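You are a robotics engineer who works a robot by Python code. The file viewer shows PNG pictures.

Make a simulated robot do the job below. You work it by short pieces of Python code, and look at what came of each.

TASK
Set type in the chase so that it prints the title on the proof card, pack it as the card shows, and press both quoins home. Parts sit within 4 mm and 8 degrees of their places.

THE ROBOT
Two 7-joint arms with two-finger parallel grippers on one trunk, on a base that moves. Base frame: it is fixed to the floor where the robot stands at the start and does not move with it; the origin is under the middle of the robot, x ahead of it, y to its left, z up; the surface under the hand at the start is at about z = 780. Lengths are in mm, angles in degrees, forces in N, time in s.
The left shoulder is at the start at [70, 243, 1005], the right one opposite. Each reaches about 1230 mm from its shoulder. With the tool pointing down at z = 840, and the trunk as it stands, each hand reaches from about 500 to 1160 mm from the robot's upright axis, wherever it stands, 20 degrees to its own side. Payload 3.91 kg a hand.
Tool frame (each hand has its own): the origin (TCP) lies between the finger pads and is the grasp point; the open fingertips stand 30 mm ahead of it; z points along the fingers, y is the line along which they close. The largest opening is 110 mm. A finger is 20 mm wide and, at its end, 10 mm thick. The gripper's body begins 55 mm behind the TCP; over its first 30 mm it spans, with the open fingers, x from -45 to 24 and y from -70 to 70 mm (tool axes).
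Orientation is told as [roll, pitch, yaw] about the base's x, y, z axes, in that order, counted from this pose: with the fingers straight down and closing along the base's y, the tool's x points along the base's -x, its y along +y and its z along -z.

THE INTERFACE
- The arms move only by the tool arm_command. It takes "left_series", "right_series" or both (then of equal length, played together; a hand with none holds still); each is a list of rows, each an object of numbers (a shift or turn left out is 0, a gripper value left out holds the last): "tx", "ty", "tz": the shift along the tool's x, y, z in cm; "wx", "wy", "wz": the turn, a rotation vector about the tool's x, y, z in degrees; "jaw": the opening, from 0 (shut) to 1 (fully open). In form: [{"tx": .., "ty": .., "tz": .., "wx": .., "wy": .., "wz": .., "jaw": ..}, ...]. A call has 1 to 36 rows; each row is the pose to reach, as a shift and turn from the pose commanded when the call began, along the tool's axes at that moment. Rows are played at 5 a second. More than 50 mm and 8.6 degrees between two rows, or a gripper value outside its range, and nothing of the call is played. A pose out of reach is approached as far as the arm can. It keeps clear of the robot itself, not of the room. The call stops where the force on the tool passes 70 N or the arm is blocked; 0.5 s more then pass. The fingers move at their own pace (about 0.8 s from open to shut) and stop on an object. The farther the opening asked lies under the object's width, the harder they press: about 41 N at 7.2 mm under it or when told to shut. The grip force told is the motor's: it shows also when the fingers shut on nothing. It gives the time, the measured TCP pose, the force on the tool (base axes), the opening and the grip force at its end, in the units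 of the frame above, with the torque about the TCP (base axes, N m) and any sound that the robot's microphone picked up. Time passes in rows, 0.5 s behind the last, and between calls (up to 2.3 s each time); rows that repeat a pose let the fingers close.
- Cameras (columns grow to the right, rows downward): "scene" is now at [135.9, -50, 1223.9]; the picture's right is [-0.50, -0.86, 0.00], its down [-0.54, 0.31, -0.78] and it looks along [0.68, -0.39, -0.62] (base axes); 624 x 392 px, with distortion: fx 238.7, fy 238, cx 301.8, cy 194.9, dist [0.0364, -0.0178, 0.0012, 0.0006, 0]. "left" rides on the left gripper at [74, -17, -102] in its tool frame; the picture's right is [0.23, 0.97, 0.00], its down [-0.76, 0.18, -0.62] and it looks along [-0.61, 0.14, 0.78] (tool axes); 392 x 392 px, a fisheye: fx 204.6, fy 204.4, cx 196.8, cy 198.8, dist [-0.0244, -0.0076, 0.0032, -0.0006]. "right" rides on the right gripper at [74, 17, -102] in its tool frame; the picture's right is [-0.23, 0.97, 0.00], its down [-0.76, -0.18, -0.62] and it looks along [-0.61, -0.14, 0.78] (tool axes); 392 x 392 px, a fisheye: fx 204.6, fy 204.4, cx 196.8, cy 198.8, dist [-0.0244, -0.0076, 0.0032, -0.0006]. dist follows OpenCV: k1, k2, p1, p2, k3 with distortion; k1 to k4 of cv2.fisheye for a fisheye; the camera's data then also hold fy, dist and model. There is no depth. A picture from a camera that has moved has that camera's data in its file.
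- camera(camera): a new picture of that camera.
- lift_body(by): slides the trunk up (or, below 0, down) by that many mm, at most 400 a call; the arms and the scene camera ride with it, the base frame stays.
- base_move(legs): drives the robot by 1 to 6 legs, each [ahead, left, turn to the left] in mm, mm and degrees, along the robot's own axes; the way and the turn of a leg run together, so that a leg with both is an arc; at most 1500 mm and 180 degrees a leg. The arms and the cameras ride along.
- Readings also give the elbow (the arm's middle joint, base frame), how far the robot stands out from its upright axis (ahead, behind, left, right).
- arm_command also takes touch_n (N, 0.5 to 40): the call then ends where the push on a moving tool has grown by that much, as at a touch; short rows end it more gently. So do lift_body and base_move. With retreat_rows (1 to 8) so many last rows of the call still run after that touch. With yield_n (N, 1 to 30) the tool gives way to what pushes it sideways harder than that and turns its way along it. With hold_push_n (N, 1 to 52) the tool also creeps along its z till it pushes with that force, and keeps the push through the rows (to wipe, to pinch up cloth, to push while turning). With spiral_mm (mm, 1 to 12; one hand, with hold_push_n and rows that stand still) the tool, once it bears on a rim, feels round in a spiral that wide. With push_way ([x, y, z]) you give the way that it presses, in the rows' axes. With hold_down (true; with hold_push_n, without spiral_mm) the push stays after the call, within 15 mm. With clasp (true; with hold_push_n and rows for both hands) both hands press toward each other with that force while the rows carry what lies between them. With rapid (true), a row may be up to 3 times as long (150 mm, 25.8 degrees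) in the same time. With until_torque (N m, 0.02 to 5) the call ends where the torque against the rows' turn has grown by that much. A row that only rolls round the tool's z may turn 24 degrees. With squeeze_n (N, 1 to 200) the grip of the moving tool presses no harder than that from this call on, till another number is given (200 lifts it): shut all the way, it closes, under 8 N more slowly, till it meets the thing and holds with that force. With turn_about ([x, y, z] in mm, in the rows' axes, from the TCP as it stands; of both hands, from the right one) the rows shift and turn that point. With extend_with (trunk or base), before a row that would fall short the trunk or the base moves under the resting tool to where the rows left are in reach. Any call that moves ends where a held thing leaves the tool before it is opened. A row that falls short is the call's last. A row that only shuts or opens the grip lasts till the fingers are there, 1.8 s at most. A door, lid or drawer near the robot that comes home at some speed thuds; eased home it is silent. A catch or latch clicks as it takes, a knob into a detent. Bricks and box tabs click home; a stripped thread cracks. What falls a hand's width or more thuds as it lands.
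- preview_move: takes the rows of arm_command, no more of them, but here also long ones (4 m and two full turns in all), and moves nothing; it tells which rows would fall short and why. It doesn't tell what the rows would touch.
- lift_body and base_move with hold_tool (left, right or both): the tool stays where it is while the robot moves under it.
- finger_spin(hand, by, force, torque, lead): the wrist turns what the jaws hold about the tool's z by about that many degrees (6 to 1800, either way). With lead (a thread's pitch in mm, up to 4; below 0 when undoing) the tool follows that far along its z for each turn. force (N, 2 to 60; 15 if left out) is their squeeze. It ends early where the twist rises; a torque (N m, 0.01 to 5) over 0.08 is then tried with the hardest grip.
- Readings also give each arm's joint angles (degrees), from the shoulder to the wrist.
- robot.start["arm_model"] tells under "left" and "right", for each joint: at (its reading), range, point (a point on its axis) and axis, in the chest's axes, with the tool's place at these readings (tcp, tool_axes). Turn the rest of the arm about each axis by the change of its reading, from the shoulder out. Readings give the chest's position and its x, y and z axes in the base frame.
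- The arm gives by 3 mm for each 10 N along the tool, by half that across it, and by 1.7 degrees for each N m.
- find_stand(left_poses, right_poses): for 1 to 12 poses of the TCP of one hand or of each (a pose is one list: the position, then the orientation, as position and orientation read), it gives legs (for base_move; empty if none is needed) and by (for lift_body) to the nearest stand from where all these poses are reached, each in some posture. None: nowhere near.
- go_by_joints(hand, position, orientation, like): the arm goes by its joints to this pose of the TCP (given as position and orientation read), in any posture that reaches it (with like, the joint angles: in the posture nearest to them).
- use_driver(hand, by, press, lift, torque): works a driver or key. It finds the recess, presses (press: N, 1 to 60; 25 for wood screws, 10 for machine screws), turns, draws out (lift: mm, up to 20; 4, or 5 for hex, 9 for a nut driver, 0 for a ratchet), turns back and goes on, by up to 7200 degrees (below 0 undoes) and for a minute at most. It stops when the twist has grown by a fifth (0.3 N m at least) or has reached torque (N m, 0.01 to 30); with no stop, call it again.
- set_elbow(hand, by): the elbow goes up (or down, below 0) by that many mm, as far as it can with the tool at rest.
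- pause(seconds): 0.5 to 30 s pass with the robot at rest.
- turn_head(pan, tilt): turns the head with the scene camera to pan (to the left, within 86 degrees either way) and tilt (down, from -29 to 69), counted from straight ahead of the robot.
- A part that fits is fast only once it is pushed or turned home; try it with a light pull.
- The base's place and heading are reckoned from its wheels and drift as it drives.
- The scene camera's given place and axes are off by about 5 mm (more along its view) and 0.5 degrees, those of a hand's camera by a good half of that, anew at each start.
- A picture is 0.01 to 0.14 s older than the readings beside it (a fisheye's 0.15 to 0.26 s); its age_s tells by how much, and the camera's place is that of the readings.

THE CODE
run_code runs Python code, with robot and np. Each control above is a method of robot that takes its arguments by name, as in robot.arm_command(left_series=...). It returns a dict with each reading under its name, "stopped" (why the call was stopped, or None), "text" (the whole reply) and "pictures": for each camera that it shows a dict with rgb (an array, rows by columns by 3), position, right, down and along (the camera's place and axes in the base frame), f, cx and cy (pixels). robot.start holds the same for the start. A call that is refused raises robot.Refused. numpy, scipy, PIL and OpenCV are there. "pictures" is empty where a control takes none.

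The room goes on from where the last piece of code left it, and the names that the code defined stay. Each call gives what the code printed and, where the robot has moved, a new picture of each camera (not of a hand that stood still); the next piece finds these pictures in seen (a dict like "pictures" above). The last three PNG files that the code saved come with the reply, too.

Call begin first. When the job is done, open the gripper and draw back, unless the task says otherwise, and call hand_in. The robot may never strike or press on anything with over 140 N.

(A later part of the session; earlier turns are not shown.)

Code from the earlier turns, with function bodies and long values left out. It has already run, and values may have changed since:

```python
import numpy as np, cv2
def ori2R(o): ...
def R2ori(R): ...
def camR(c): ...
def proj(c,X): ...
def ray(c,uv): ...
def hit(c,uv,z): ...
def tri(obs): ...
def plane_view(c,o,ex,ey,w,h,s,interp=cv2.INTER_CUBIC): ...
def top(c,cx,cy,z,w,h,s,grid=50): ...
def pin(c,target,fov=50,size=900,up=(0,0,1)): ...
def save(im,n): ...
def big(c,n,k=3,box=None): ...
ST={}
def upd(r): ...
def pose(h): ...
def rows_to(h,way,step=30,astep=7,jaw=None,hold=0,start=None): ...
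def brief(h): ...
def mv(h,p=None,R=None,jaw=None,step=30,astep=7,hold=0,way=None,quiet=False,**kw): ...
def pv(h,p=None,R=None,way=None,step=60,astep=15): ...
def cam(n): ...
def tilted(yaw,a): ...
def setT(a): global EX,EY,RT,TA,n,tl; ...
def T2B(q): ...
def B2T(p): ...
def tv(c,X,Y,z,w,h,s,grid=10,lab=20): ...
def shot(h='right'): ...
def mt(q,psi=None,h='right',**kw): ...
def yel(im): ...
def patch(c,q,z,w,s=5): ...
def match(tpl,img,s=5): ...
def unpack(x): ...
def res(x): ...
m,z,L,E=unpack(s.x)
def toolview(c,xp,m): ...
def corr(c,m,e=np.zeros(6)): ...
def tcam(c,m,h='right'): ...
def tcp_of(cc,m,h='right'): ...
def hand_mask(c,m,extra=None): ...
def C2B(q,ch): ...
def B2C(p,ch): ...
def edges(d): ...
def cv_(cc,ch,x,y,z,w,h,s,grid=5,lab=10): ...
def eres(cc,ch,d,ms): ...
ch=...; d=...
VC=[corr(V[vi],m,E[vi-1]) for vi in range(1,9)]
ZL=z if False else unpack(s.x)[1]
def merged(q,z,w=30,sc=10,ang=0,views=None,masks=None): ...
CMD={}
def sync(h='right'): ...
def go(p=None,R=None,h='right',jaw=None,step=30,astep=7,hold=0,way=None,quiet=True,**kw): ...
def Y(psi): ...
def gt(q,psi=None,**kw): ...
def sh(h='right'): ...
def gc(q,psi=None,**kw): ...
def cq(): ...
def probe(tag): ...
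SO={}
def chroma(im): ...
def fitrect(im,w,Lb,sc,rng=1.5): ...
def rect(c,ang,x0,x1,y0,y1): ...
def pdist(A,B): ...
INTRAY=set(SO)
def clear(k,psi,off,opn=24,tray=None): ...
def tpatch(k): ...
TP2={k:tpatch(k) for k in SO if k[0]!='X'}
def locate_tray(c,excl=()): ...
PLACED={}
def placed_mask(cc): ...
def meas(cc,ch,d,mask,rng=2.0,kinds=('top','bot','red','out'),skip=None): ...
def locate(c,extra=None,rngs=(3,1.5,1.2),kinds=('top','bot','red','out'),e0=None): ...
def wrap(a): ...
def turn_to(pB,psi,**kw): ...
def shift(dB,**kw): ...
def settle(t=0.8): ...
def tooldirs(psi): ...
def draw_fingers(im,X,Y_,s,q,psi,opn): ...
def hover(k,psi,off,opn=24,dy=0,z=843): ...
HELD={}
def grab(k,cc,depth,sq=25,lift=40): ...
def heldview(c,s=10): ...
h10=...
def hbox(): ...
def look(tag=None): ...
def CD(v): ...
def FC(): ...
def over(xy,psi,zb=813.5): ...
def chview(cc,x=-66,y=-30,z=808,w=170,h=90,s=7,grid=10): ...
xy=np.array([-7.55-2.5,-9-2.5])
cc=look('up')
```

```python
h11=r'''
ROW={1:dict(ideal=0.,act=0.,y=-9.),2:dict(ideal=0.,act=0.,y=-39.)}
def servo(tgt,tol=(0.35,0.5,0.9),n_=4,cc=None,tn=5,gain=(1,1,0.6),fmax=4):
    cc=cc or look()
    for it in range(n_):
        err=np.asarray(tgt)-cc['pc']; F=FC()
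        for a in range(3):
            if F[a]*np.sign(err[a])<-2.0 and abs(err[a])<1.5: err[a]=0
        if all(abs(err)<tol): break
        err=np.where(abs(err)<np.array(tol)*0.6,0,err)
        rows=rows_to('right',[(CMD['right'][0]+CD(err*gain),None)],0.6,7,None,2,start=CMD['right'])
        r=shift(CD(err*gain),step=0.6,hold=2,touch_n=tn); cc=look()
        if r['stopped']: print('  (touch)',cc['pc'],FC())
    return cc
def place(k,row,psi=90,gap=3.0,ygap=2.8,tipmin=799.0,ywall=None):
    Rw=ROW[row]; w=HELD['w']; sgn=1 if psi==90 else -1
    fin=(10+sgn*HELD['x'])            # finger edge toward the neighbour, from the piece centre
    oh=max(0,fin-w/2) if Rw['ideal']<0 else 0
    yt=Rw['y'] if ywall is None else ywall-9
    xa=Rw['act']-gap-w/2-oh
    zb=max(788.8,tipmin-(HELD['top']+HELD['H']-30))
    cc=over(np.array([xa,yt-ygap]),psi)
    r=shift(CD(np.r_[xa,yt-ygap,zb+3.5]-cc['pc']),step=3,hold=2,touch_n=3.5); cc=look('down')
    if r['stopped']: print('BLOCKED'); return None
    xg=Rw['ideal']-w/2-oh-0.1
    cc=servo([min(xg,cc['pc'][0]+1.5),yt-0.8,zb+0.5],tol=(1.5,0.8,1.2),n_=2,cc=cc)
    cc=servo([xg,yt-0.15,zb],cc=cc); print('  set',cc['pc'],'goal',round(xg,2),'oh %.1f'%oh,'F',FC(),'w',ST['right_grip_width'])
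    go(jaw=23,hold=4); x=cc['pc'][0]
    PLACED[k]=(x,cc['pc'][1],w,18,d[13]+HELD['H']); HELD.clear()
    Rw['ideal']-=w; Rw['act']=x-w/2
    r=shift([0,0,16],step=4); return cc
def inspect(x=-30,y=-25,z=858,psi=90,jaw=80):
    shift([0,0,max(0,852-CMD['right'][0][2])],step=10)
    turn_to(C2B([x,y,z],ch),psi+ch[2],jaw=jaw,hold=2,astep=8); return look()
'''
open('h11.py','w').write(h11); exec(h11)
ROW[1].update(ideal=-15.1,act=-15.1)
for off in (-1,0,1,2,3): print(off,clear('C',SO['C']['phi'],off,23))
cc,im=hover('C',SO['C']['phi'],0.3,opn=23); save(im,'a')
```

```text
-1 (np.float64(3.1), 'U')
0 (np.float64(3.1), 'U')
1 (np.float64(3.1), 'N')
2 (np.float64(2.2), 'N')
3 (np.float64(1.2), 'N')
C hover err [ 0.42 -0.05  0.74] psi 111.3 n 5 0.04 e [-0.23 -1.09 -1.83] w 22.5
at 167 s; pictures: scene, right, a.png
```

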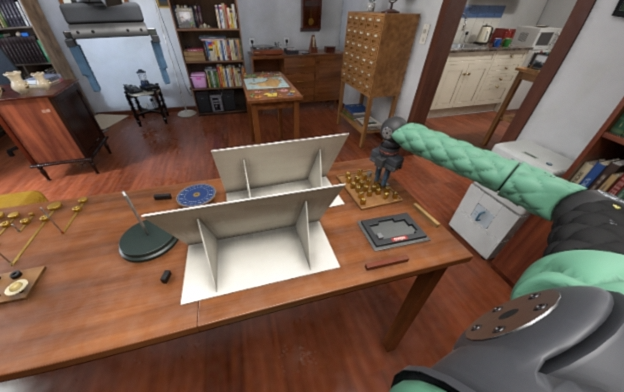

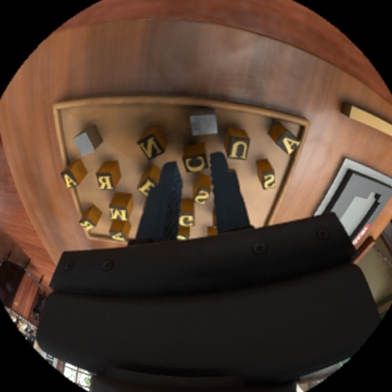

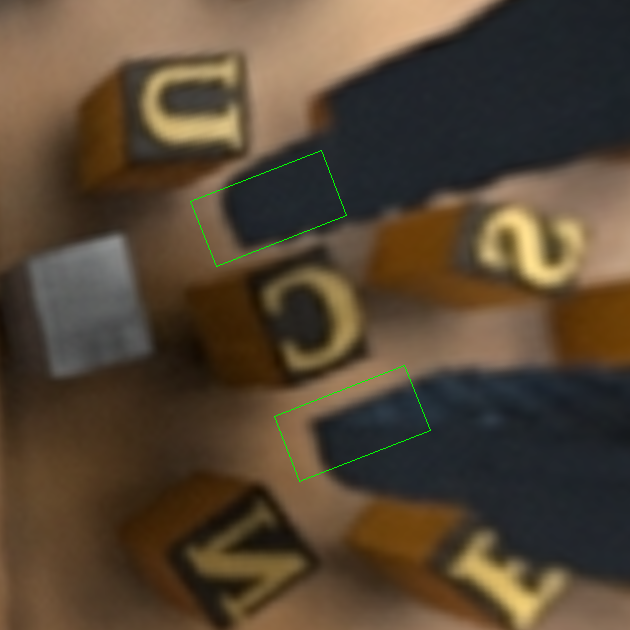

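```python
g=grab('C',cc,10)
if g: save(np.hstack([heldview(g[0]),heldview(g[1])]),'a')
```

```text
grab C x 0.64 y -0.71 top 18.27 n 4 w 17.1 gf 22.7 F [-0.3, 0.0, -0.3]
  lifted w 17.1 gf 22.7 F [1.0, 0.5, -0.6]
at 173 s; pictures: scene, right, a.png
```

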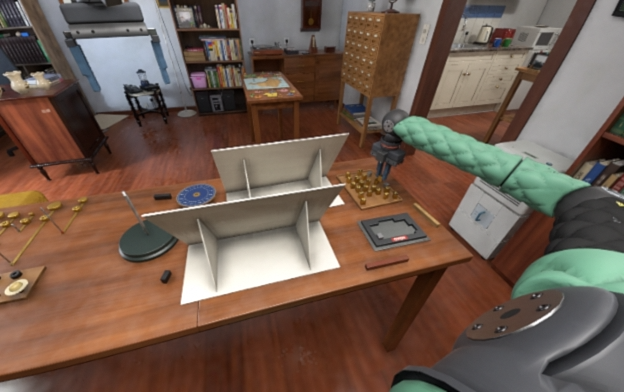

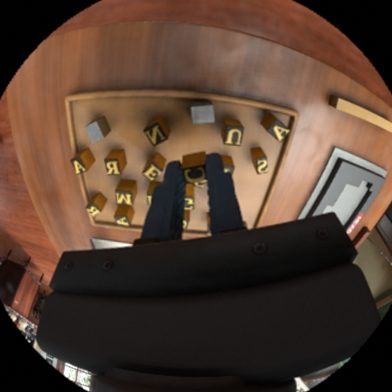

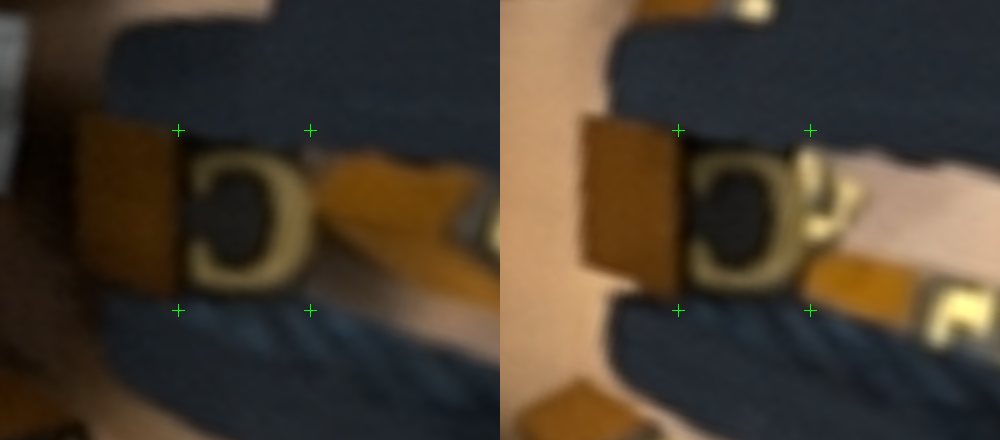

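```python
HELD['x']=0.1
cc=place('C',1)
if cc is not None:
    cc=inspect(-30,-25); save(chview(cc,-30,-15,810,90,50,10,5),'a')
```

```text
over [-27.27 -12.7  813.69] psi 90.3 e [ 1.2  -1.11 -1.37]
  down tcp [-25.97  -9.6  835.22] piece [-26.07  -9.6  792.96] psi 90.3 n 147 med 0.11 sd [0.16 0.14 0.23] e [ 1.52 -1.33 -0.34] F [-0.26  0.55 -0.7 ]
  set [-25.13  -9.19 789.28] goal -25.3 oh 3.5 F [ 0.11 -2.57  0.3 ] w 17.1
at 187 s; pictures: scene, right, a.png
```

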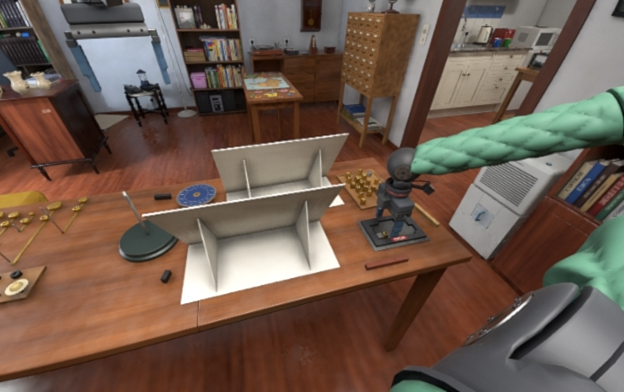

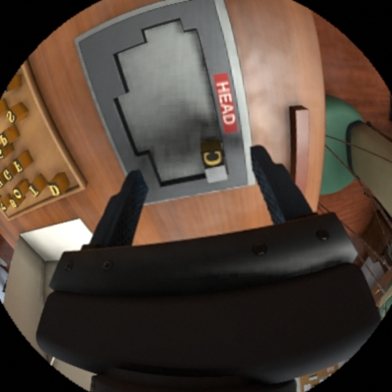

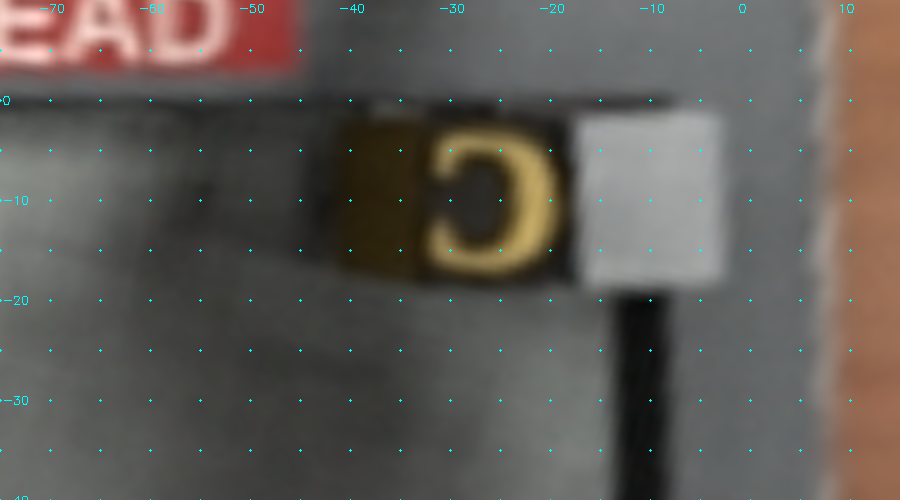

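```python
def pick(k,psi,off,depth=10,opn=24,dy=0):
    print(k,'clearance',clear(k,psi,off,opn))
    cc,im=hover(k,psi,off,opn,dy)
    if np.hypot(*(cc['tq']-cc['q'][:2]))>1.6 or cc['n']<2: save(im,'h'); print('hover unsure'); return None
    g=grab(k,cc,depth)
    if g is None: save(im,'h'); return None
    save(np.hstack([cv2.resize(im,(440,440)),heldview(g[0]),heldview(g[1])]),'h')
    assert 16<ST['right_grip_width']<18.5
    return g
ROW[1]['act']=-25.7-6.6
g=pick('A1',SO['A1']['phi'],3.3)
```

```text
A1 clearance (np.float64(5.6), 'U')
A1 hover err [-0.55  0.1   1.14] psi -115.1 n 7 0.04 e [ 0.61  1.1  -0.23] w 23.4
grab A1 x -3.26 y -0.58 top 19.59 n 6 w 17.2 gf 23.7 F [-0.2, 1.2, -0.4]
  lifted w 17.2 gf 23.3 F [-1.1, 0.5, -0.2]
at 201 s; pictures: scene, right, h.png
```

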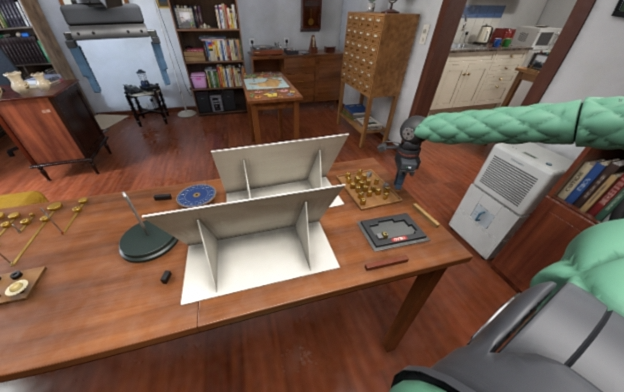

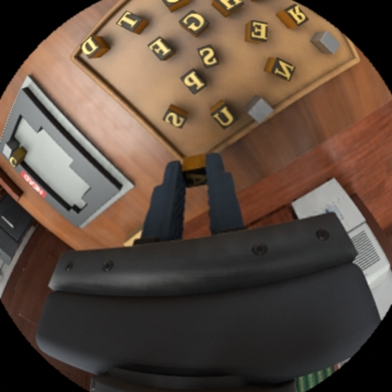

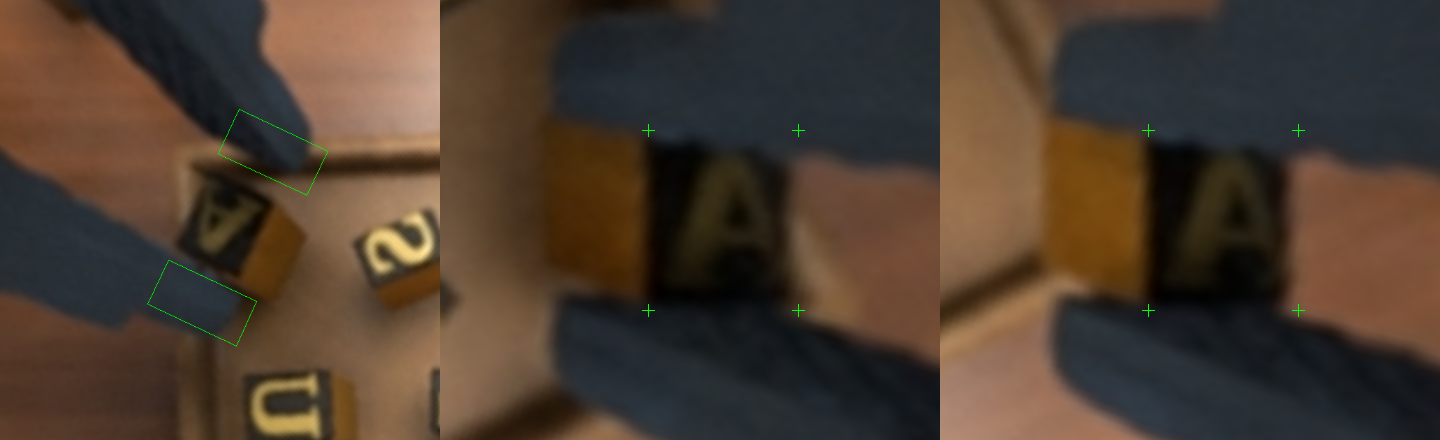

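```python
HELD['x']=-3.5
cc=place('A1',1,ygap=3.8)
if cc is not None:
    cc=inspect(-30,-25); save(chview(cc,-35,-15,810.5,90,50,12,5),'a')
```

```text
over [-42.74 -13.55 812.08] psi 90.1 e [ 1.11 -0.09 -2.1 ]
  down tcp [-47.06 -13.37 835.93] piece [-43.56 -13.37 792.33] psi 90.1 n 118 med 0.09 sd [0.15 0.16 0.2 ] e [ 1.27 -0.2  -0.97] F [-0.22  0.04 -0.5 ]
  set [-35.9   -9.28 788.69] goal -35.9 oh 0.0 F [ 1.14 -2.17 -1.1 ] w 17.2
at 223 s; pictures: scene, right, a.png
```

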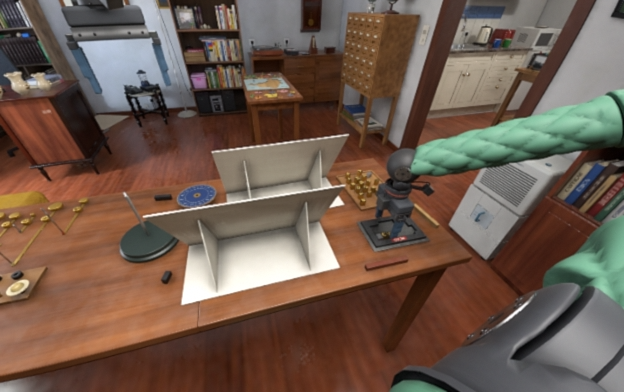

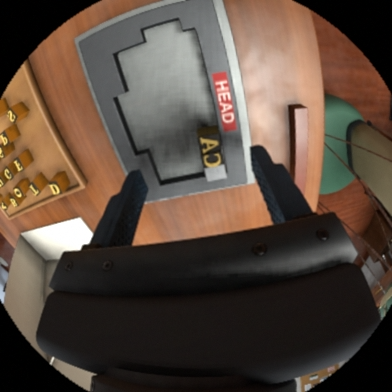

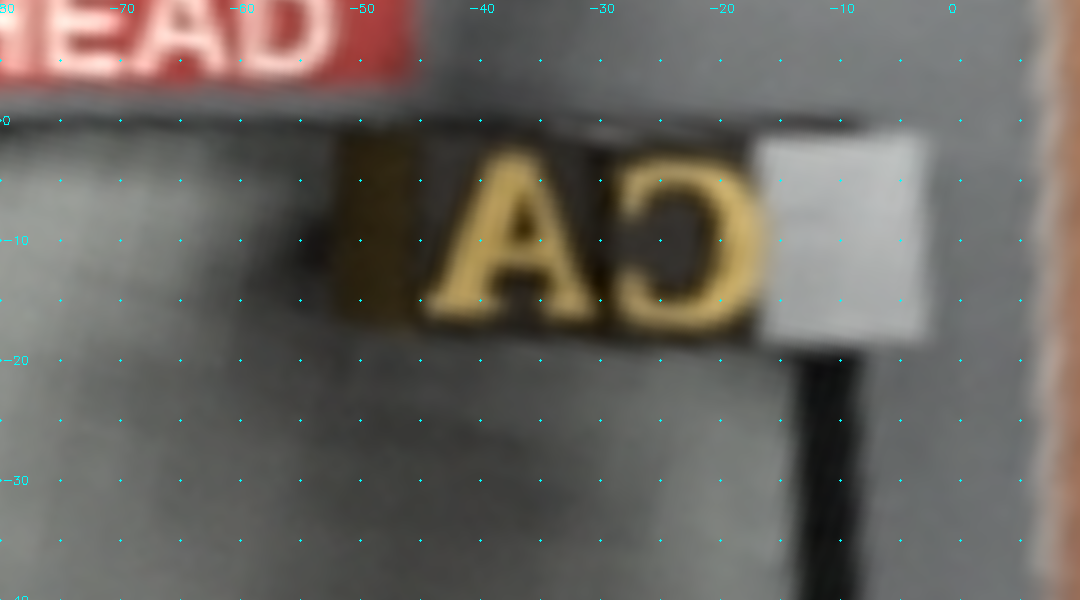

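```python
I1=cc
I2=inspect(-25,-70,855,0); I3=inspect(-90,-20,855,-90)
def glyph(cc,k,xy,z,rng=5,rot=0):
    """find glyph k (upright template) near xy in the chase, plane z"""
    a=np.radians(rot); o_=C2B([*xy,z],ch); ex=CD([np.cos(a),np.sin(a),0]); ey=CD([np.sin(a),-np.cos(a),0])
    dd,sc=match(TPU[k],yel2(plane_view(cc,o_,ex,ey,TPU[k].shape[1]/5+2*rng,16+2*rng,5)))
    if dd is None: return None,0
    return np.array(xy)+np.array([[np.cos(a),-np.sin(a)],[np.sin(a),np.cos(a)]])@dd,sc
def yel2(im):
    g=im[...,:2].astype(np.float32).mean(2)-0.5*im[...,2]; return g
TPU={}
for k in TP2:
    im=merged(SO[k]['q'],ZL,24,5,SO[k]['phi']); hw=int(round((SO[k]['w']/2-0.6)*5)); TPU[k]=np.ascontiguousarray(yel2(im)[20:100,60-hw:60+hw])
for k,xy in (('C',(-22.4,-10)),('A1',(-37,-9.5))):
    ob=[]
    for I in (I1,I2,I3):
        q,sc=glyph(I,k,xy,810.5); print(k,q,sc,I['n'],I['sd'],I['e'][:3]); ob.append((I,proj(I,C2B([*q,810.5],ch))))
    X,r_=tri(ob); print(B2C(X,ch),r_)
save(np.vstack([chview(I,-35,-10,810.5,90,36,12,5) for I in (I2,I3)]),'a')
```

```text
Traceback (most recent call last):
  File "code35", line 18, in <module>
    q,sc=glyph(I,k,xy,810.5); print(k,q,sc,I['n'],I['sd'],I['e'][:3]); ob.append((I,proj(I,C2B([*q,810.5],ch))))
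         ~~~~~^^^^^^^^^^^^^^
  File "code35", line 7, in glyph
    dd,sc=match(TPU[k],yel2(plane_view(cc,o_,ex,ey,TPU[k].shape[1]/5+2*rng,16+2*rng,5)))
          ~~~~~^^^^^^^^^^^^^^^^^^^^^^^^^^^^^^^^^^^^^^^^^^^^^^^^^^^^^^^^^^^^^^^^^^^^^^^^^
  File "code11", line 10, in match
    m=cv2.matchTemplate(img,tpl,cv2.TM_CCOEFF_NORMED); i,j=np.unravel_index(m.argmax(),m.shape)
cv2.error: OpenCV(4.12.0) /io/opencv/modules/imgproc/src/templmatch.cpp:1168: error: (-215:Assertion failed) (depth == CV_8U || depth == CV_32F) && type == _templ.type() && _img.dims() <= 2 in function 'matchTemplate'
at 230 s; pictures: scene, right
```

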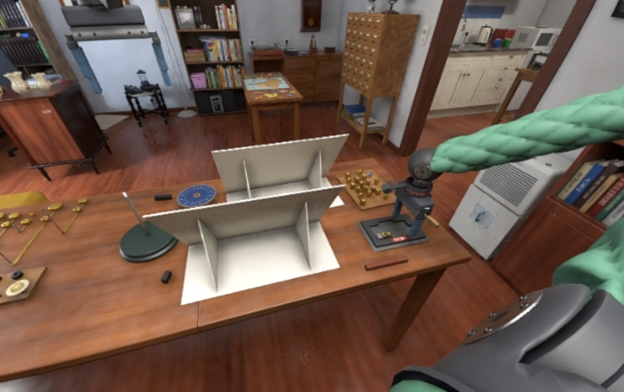

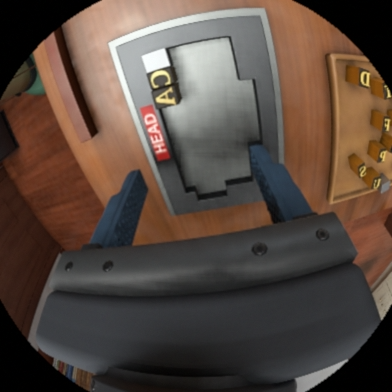

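```python
def yel2(im):
    im=im.astype(np.float32); return (im[...,:2].mean(2)-0.9*im[...,2]).astype(np.float32)*0.5+np.minimum(im[...,1],im[...,0]-im[...,2]+90).astype(np.float32)*0.5
TPU={}
for k in TP2:
    im=merged(SO[k]['q'],ZL,24,5,SO[k]['phi']); hw=int(round((SO[k]['w']/2-0.6)*5)); TPU[k]=np.ascontiguousarray(yel2(im)[20:100,60-hw:60+hw])
for k,xy in (('C',(-22.4,-10)),('A1',(-37,-9.5))):
    ob=[]
    for I in (I1,I2,I3):
        q,sc=glyph(I,k,xy,810.5); print(k,q,sc,I['n'],I['sd'],I['e'][:3]); ob.append((I,proj(I,C2B([*q,810.5],ch))))
    X,r_=tri(ob); print(B2C(X,ch),r_)
save(np.vstack([chview(I,-35,-10,810.5,90,36,12,5) for I in (I2,I3)]),'a')
```

```text
C [-22.17 -10.29] 0.9752379 215 [0.17 0.19 0.15] [ 1.42  0.94 -0.39]
C [-21.85 -10.31] 0.98479825 160 [0.16 0.15 0.2 ] [-0.48  0.24 -1.47]
C [-21.98 -10.5 ] 0.9386386 223 [0.23 0.19 0.13] [1.38 0.94 0.25]
[-21.94 -10.36 810.02] [0.05760618676720217, 0.03551759804521633, 0.07823318836417888]
A1 [-37.42  -9.61] 0.98797435 215 [0.17 0.19 0.15] [ 1.42  0.94 -0.39]
A1 [-37.05  -9.62] 0.9871473 160 [0.16 0.15 0.2 ] [-0.48  0.24 -1.47]
A1 [-37.11  -9.83] 0.9805234 223 [0.23 0.19 0.13] [1.38 0.94 0.25]
[-37.18  -9.67 809.9 ] [0.048237181038515944, 0.0008777040726088364, 0.04786692753110795]
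at 230 s; pictures: a.png
```

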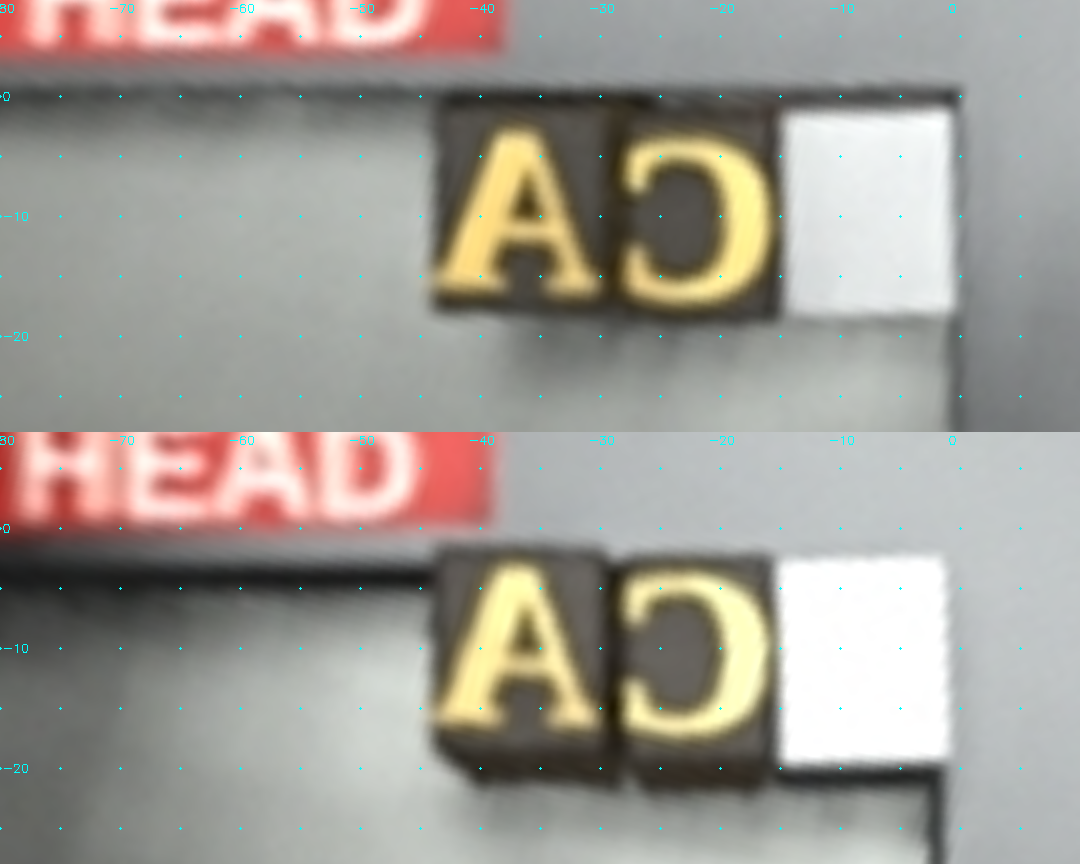

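```python
src=open('h11.py').read().replace("zb=max(788.8,","zb=max(787.5,").replace("ROW={1:dict(ideal=0.,act=0.,y=-9.),2:dict(ideal=0.,act=0.,y=-39.)}","").replace("ygap=2.8","ygap=3.8").replace("d[13]+HELD['H']","786+HELD['H']")
open('h11b.py','w').write(src); exec(src)
PLACED['C']=(-21.9,-10.3,13.2,18,810); PLACED['A1']=(-37.2,-9.6,15,18,810); ROW[1]['act']=-44.7
def survey(cc,show=True):
    out=[]
    for k,(x,y,wx,wy,zt) in list(PLACED.items()):
        if k in TPU:
            q,sc=glyph(cc,k,(x,y),810)
            if sc>0.85: PLACED[k]=(q[0],q[1],wx,wy,zt); out.append('%s(%.1f,%.1f)'%(k,*q))
            else: out.append('%s?'%k)
    if show: print(' '.join(out))
g=pick('N',SO['N']['phi']+180,-3.0)
```

```text
N clearance (np.float64(2.6), 'E')
N hover err [-0.42 -0.42 -0.5 ] psi 35.8 n 10 0.02 e [-0.1  -1.09 -1.27] w 24.3
grab N x 3.74 y -1.05 top 19.82 n 10 w 17.1 gf 23.9 F [0.0, 0.4, -0.3]
  lifted w 17.1 gf 24.2 F [0.5, 0.1, -1.1]
at 241 s; pictures: scene, right, h.png
```

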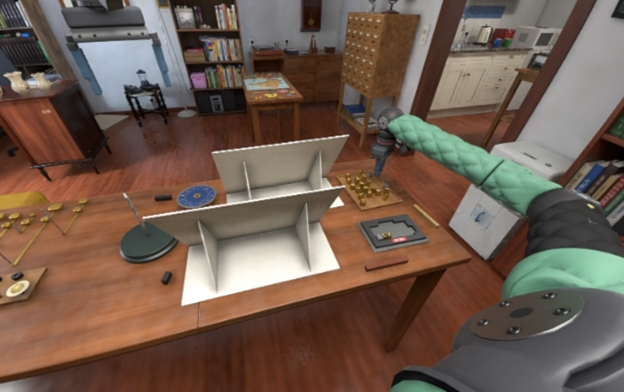

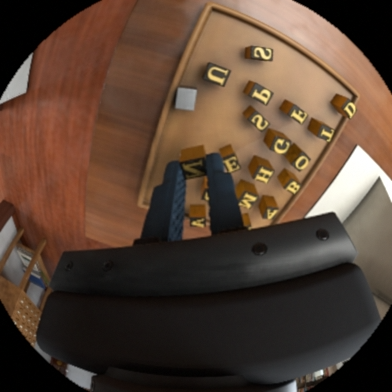

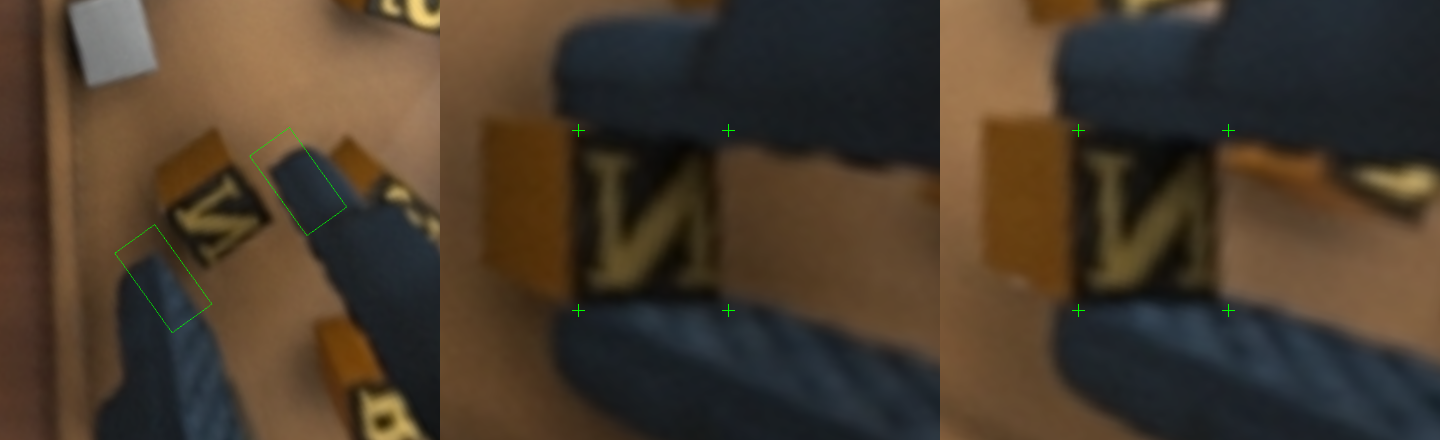

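```python
def held_glyph(c,flip):
    k=HELD['k']; t=tcam(c,m); s_=-1 if flip else 1
    T_=TPU[k][10:-10]
    im=plane_view(t,[HELD['x'],0,HELD['top']],[-s_,0,0],[0,-s_,0],T_.shape[1]/5+5,12+4,5)
    dd,sc=match(T_,yel2(im))
    if dd is None: print('held glyph not found'); return
    print('held glyph dx %.2f y %.2f score %.2f'%(-s_*dd[0],s_*dd[1],sc))
    if sc>0.7: HELD['x']+=-s_*dd[0]
held_glyph(g[1],True)
cc=place('N',1,psi=-90)
if cc is not None:
    cc=inspect(-100,-20,855,-90); survey(cc); save(chview(cc,-60,-15,810,140,50,10,5),'a')
```

```text
held glyph dx 0.29 y -0.33 score 0.80
  over [-54.42 -12.42 813.31] psi -89.8 e [-0.33  0.65 -0.99]
  down tcp [-60.58 -11.8  834.48] piece [-56.55 -11.79 790.65] psi -89.9 n 148 med 0.11 sd [0.13 0.23 0.16] e [-0.81  0.81 -0.37] F [-0.58  0.56 -1.  ]
  set [-51.14  -8.75 787.92] goal -50.9 oh 0.0 F [ 0.27  0.49 -0.4 ] w 17.1
C(-21.8,-10.5) A1(-35.8,-9.8) N(-51.2,-9.6)
at 259 s; pictures: scene, right, a.png
```

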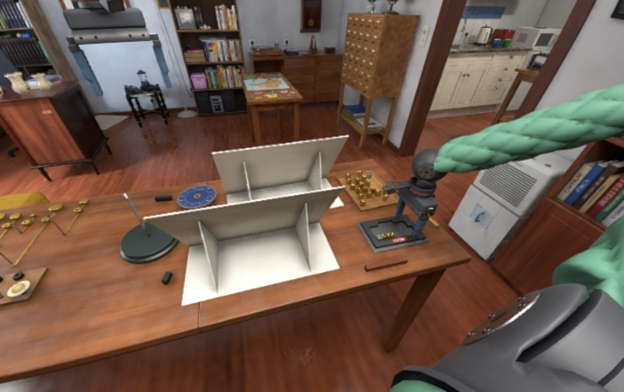

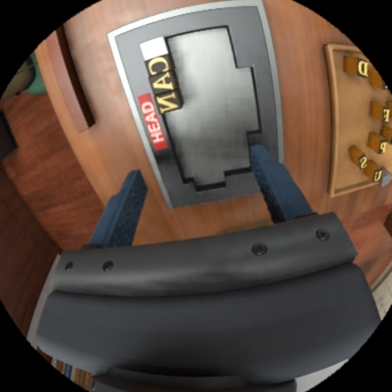

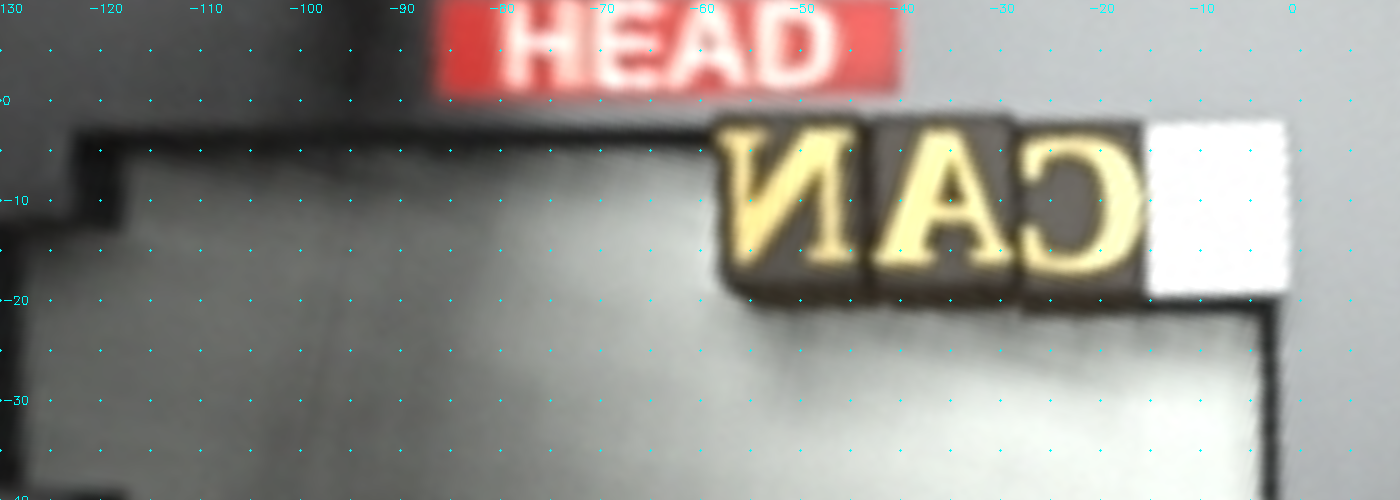

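```python
def setrow(row,last):
    ROW[row]['act']=PLACED[last][0]-PLACED[last][2]/2
def do(k,row,flip=False,off=None,depth=10,opn=24,psi=None,**kw):
    w=SO[k]['w']; off=(10.8-w/2 if off is None else off)*(-1 if flip else 1)
    psi=wrap(SO[k]['phi']+(180 if flip else 0)) if psi is None else psi
    if psi<-150: psi+=360
    g=pick(k,psi,off,depth,opn)
    if g is None: return
    if k[0]!='X': held_glyph(g[1],flip)
    cc=place(k,row,psi=-90 if flip else 90,**kw)
    if cc is None: return
    cc=inspect(-110,-25,855,-90) if flip else inspect(-45,-25,858,90)
    survey(cc); setrow(row,k); save(chview(cc,-66,-30,810,160,84,9,10),'a'); return cc
setrow(1,'N')
cc=do('T',1)
```

```text
T clearance (np.float64(4.7), 'F')
T hover err [-0.02  0.53 -0.59] psi 11.6 n 5 0.03 e [-2.17  2.25 -0.48] w 23.8
grab T x -3.75 y -0.24 top 19.42 n 5 w 17.2 gf 22.7 F [-0.2, -1.0, -0.2]
  lifted w 17.2 gf 22.4 F [-0.3, 0.6, 0.0]
held glyph dx 0.10 y 0.09 score 0.87
  over [-69.04 -13.4  812.62] psi 90.1 e [ 1.27 -0.87 -0.67]
  down tcp [-73.04 -12.09 834.59] piece [-69.39 -12.08 791.17] psi 90.1 n 75 med 0.08 sd [0.18 0.27 0.29] e [-0.56 -1.25 -1.31] F [-0.43 -0.33 -0.7 ]
  set [-67.16  -9.28 787.67] goal -65.5 oh 0.0 F [ 1.24  0.04 -1.1 ] w 17.2
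C(-21.5,-10.3) A1(-35.5,-9.5) N(-50.5,-9.5) T(-67.6,-9.5)
at 288 s; pictures: scene, right, h.png, a.png
```

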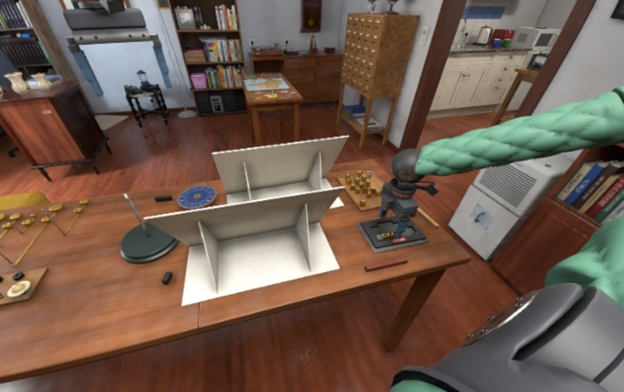

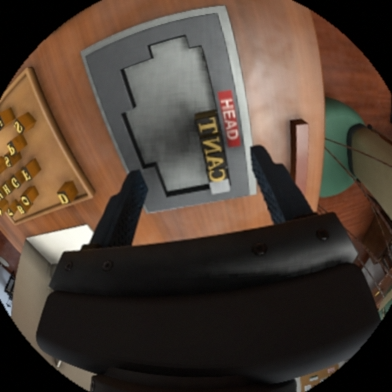

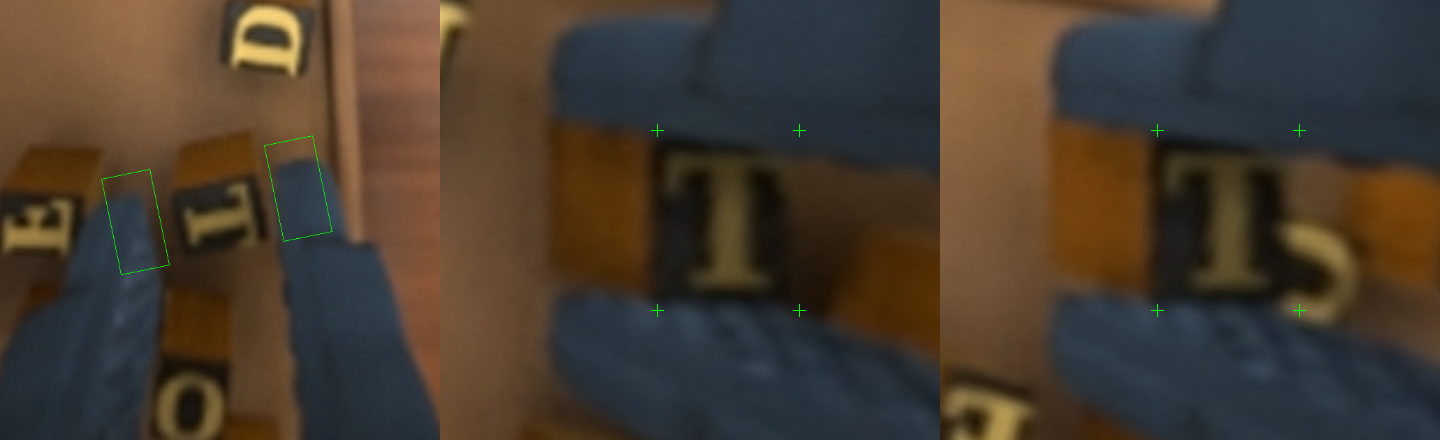

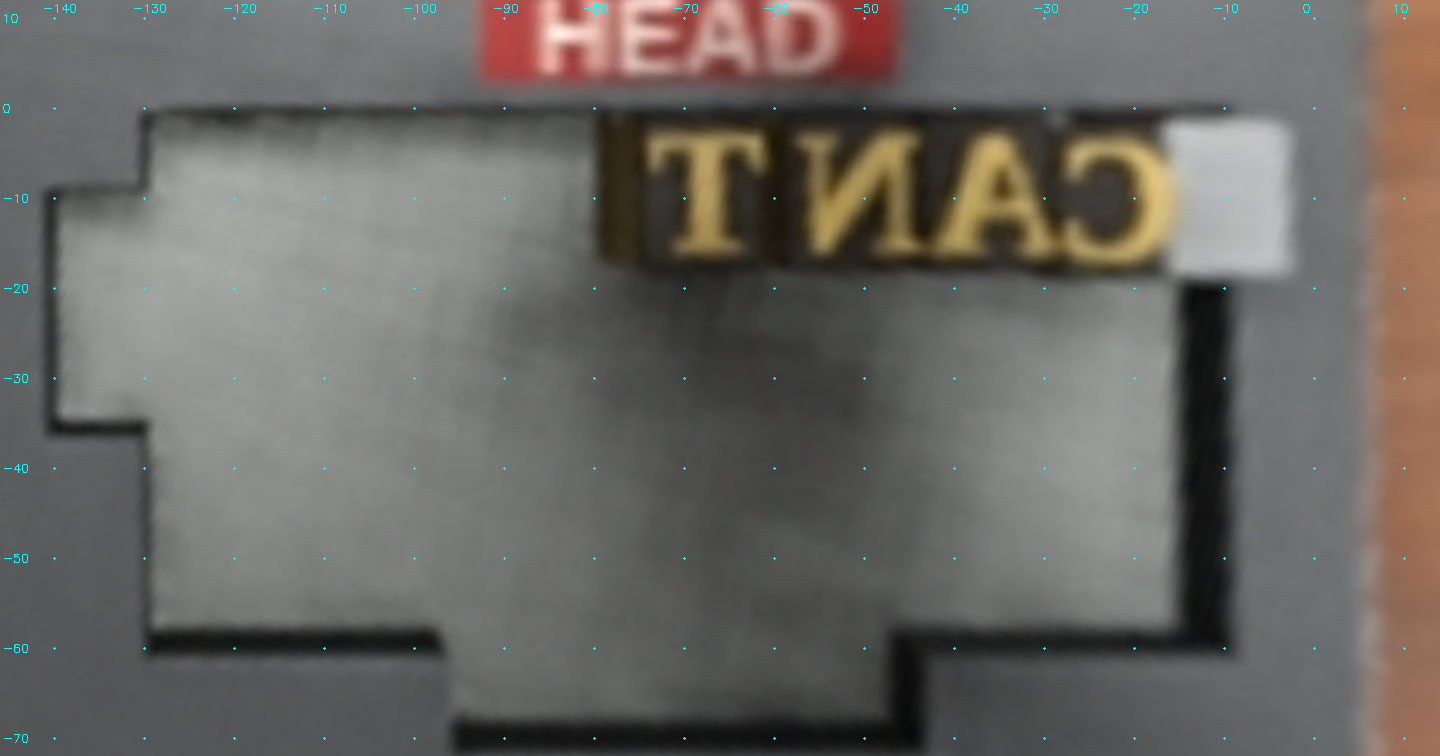

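```python
def clear2(k,psi,off,dy,opn):
    o_=SO[k]; ex,ey=tooldirs(psi); out=[]
    for s_ in(1,-1):
        F=rect(o_['q']+off*ex+dy*ey,psi,-10,10,s_*opn/2,s_*(opn/2+10))
        out+=[(round(float(pdist(F,rect(SO[j]['q'],SO[j]['phi'],-SO[j]['w']/2,SO[j]['w']/2,-9,9))),1),j) for j in INTRAY if np.linalg.norm(SO[j]['q']-o_['q'])<55]
    return sorted(out)[:3]
def best(k,psis,offs,dys,opns,n_=6):
    R_=[(clear2(k,p,o,y,w),p,o,y,w) for p in psis for o in offs for y in dys for w in opns]
    R_.sort(key=lambda r:-r[0][0][0]); 
    for r in R_[:n_]: print(r)
best('O',[-8.8,-3,2],[0,3,5,7],[0,1,2,3],[19,21,23,25])
print(); best('S2',[165.5,155.5,175.5],[-8,-6,-3,0,3,6,8],[0,1,2,3],[21,23,25],3)
print(); best('S2',[75.5,65.5,55.5],[-8,-6,-3,0,3,6,8],[0,-1,-2,-3],[15,17,19,21],3)
print(); best('G',[98,90],[-6,-3,0,3,6],[0,1,-1],[19,21,23],3)
```

```text
([(0.9, 'G'), (0.9, 'O'), (2.9, 'O')], -8.8, 0, 1, 19)
([(0.9, 'G'), (0.9, 'O'), (4.9, 'O')], -8.8, 0, 2, 21)
([(0.9, 'G'), (0.9, 'O'), (6.9, 'O')], -8.8, 0, 3, 23)
([(0.9, 'G'), (0.9, 'O'), (2.9, 'O')], -8.8, 3, 1, 19)
([(0.9, 'G'), (0.9, 'O'), (4.9, 'O')], -8.8, 3, 2, 21)
([(0.9, 'G'), (0.9, 'O'), (6.9, 'O')], -8.8, 3, 3, 23)

([(0.7, 'S2'), (0.9, 'G'), (1.0, 'S2')], 155.5, 8, 0, 21)
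([(0.7, 'S2'), (0.9, 'G'), (3.0, 'S2')], 155.5, 8, 1, 23)
([(0.7, 'S2'), (0.9, 'G'), (4.5, 'P')], 155.5, 8, 2, 25)

([(3.4, 'S2'), (3.7, 'F'), (4.4, 'S2')], 65.5, -8, 0, 21)
([(3.3, 'P'), (3.4, 'S2'), (3.7, 'F')], 65.5, -6, 0, 21)
([(2.8, 'P'), (2.9, 'S2'), (2.9, 'S2')], 75.5, -8, 0, 17)

([(3.1, 'H'), (3.3, 'O'), (3.7, 'G')], 98, -6, 0, 23)
([(2.8, 'H'), (3.7, 'G'), (3.7, 'G')], 98, -3, 0, 23)
([(2.7, 'G'), (2.7, 'G'), (3.3, 'O')], 98, -6, 0, 21)
at 288 s; pictures: none, as the robot has not moved
```

```python
def remeasure(cc,k,q0,phi0):
    bestv=(0,None,None)
    for da in np.arange(-12,12.1,2):
        a=np.radians(phi0+da); ey=-(EX*np.cos(a)+EY*np.sin(a)); ex=EX*np.sin(a)-EY*np.cos(a)
        dd,sc=match(TPU[k],yel2(plane_view(cc,T2B([*q0,ZL]),ex,ey,TPU[k].shape[1]/5+10,26,5)))
        if sc>bestv[0]: bestv=(sc,np.array(q0)+dd[0]*np.array([np.sin(a),-np.cos(a)])+dd[1]*np.array([np.cos(a),np.sin(a)]),phi0+da)
    print('remeasure',k,bestv); return bestv
def nudge(k,psi,off,opn,dq,depth=10,dy=0):
    print(k,clear2(k,psi,off,dy,opn))
    cc,im=hover(k,psi,off,opn,dy); save(im,'h')
    assert np.hypot(*(cc['tq']-cc['q'][:2]))<1.3
    zt=ZL-depth+30; err=np.r_[cc['tq'],zt]-cc['q']; err[:2]*=0.5
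    r=shift(T2B(err),step=4,hold=1,touch_n=4)
    if r['stopped']: shift([0,0,20]); print('BLOCKED'); return
    go(jaw=0,hold=5,squeeze_n=25); c2=locate_tray(sh(),excl=(k,)); print('w',ST['right_grip_width'],c2['q'])
    shift([0,0,4],step=2); shift(T2B([*dq,0]),step=2,hold=2,touch_n=4); c3=locate_tray(sh(),excl=(k,)); print(c3['q'])
    shift([0,0,c2['q'][2]-c3['q'][2]],step=1,hold=2,touch_n=3); c3=locate_tray(sh(),excl=(k,)); print(c3['q'],ST['right_force'])
    go(jaw=opn,hold=4); shift([0,0,16],step=4); shift([0,0,25],step=12,jaw=70,hold=2)
    cc=locate_tray(sh(),excl=(k,)); sc,q,phi=remeasure(cc,k,SO[k]['q']+c3['q'][:2]-c2['q'][:2],SO[k]['phi'])
    if sc>0.8: SO[k]['q']=q; SO[k]['phi']=phi; TP2[k]=yel(patch(cc,q,ZL,17))
    save(tv(cc,*SO[k]['q'],ZL,130,130,6,grid=0),'a'); return cc
print([clear2('B',SO['B']['phi'],o_,0,25) for o_ in(0,-3,3)])
cc=nudge('B',SO['B']['phi'],0,25,(0,-11))
```

```text
[[(3.5, 'B'), (3.5, 'B'), (6.3, 'H')], [(3.5, 'B'), (3.5, 'B'), (6.2, 'H')], [(3.5, 'B'), (3.5, 'B'), (4.9, 'O')]]
B [(3.5, 'B'), (3.5, 'B'), (6.3, 'H')]
B hover err [ 0.57 -0.14 -0.26] psi -2.9 n 9 0.03 e [-0.76  1.88 -1.12] w 24.8
w 16.9 [-420.73 -847.91  825.18]
[-420.02 -858.08  829.51]
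[-419.97 -857.67  825.6 ] [-0.6, 1.0, -0.1]
remeasure B (np.float32(0.9845185), array([-419.95, -856.34]), np.float64(-1.21548399174821))
at 305 s; pictures: scene, right, h.png, a.png
```

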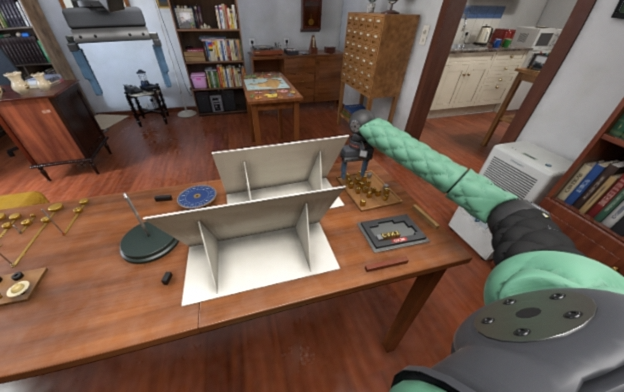

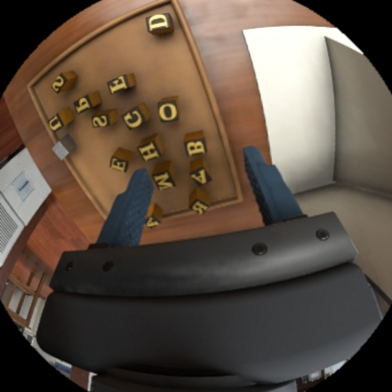

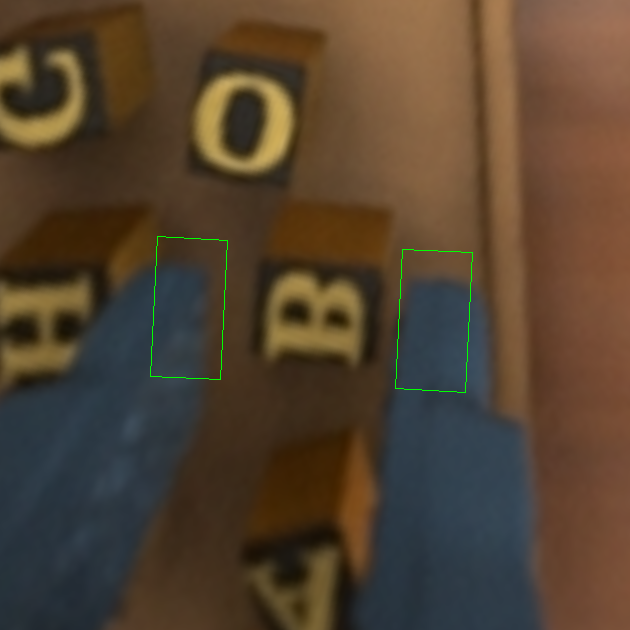

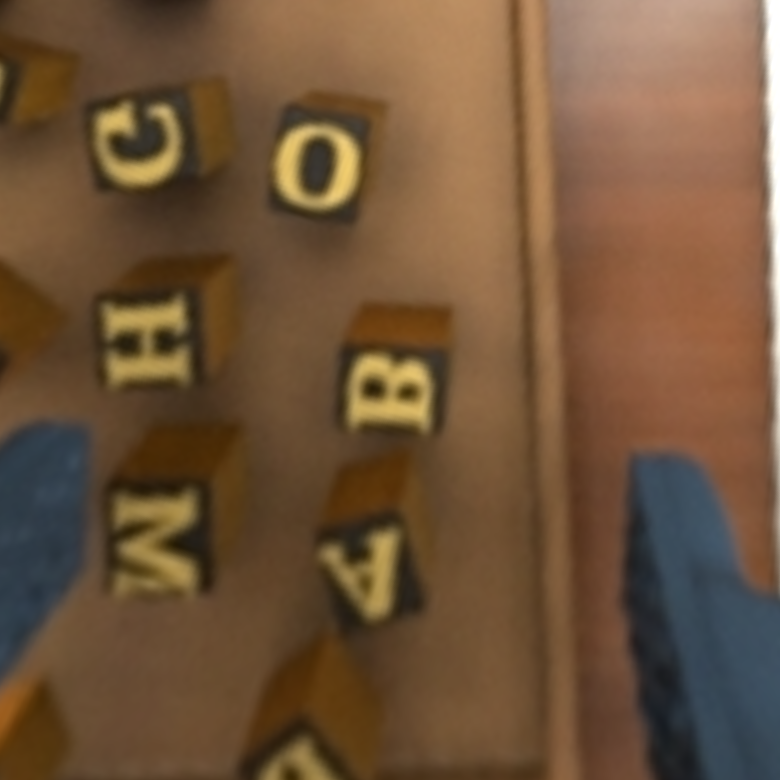

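```python
SC0=seen['scene']
save(np.hstack([tv(cc,-370,-860,781,120,260,3.5,grid=10),tv(VC[0],-370,-860,781,120,260,3.5,grid=10),tv(VC[2],-370,-860,781,120,260,3.5,grid=10)]),'a')
# card 2's side edge, drawn in the plane of the card
tilt=np.radians(31); upc=EY*np.sin(tilt)+np.array([0,0,1])*np.cos(tilt)
ims=[]
for c_ in (cc,VC[0],VC[4],VC[7]):
    im=plane_view(c_,T2B([-360,-950,781])+upc*150,EX,-upc,80,330,3).copy()
    for x in range(-390,-320,10): cv2.line(im,(120+(x+360)*3,0),(120+(x+360)*3,990),(0,255,255) if x==-350 else (0,120,120),1)
    ims.append(im)
save(np.hstack(ims),'b')
print([clear2('O',81.2,o_,0,24) for o_ in(0,3,-3)]); print([clear2('A2',105,o_,0,23) for o_ in(0,3,-3,-5)])
```

```text
[[(3.0, 'O'), (3.0, 'O'), (6.7, 'H')], [(3.0, 'O'), (3.0, 'O'), (3.8, 'H')], [(3.0, 'O'), (3.0, 'O'), (6.7, 'B')]]
[[(1.0, 'B'), (2.5, 'A2'), (2.5, 'A2')], [(1.8, 'B'), (2.5, 'A2'), (2.5, 'A2')], [(0.2, 'B'), (2.5, 'A2'), (2.5, 'A2')], [(-0.4, 'B'), (2.5, 'A2'), (2.5, 'A2')]]
at 305 s; pictures: a.png, b.png
```

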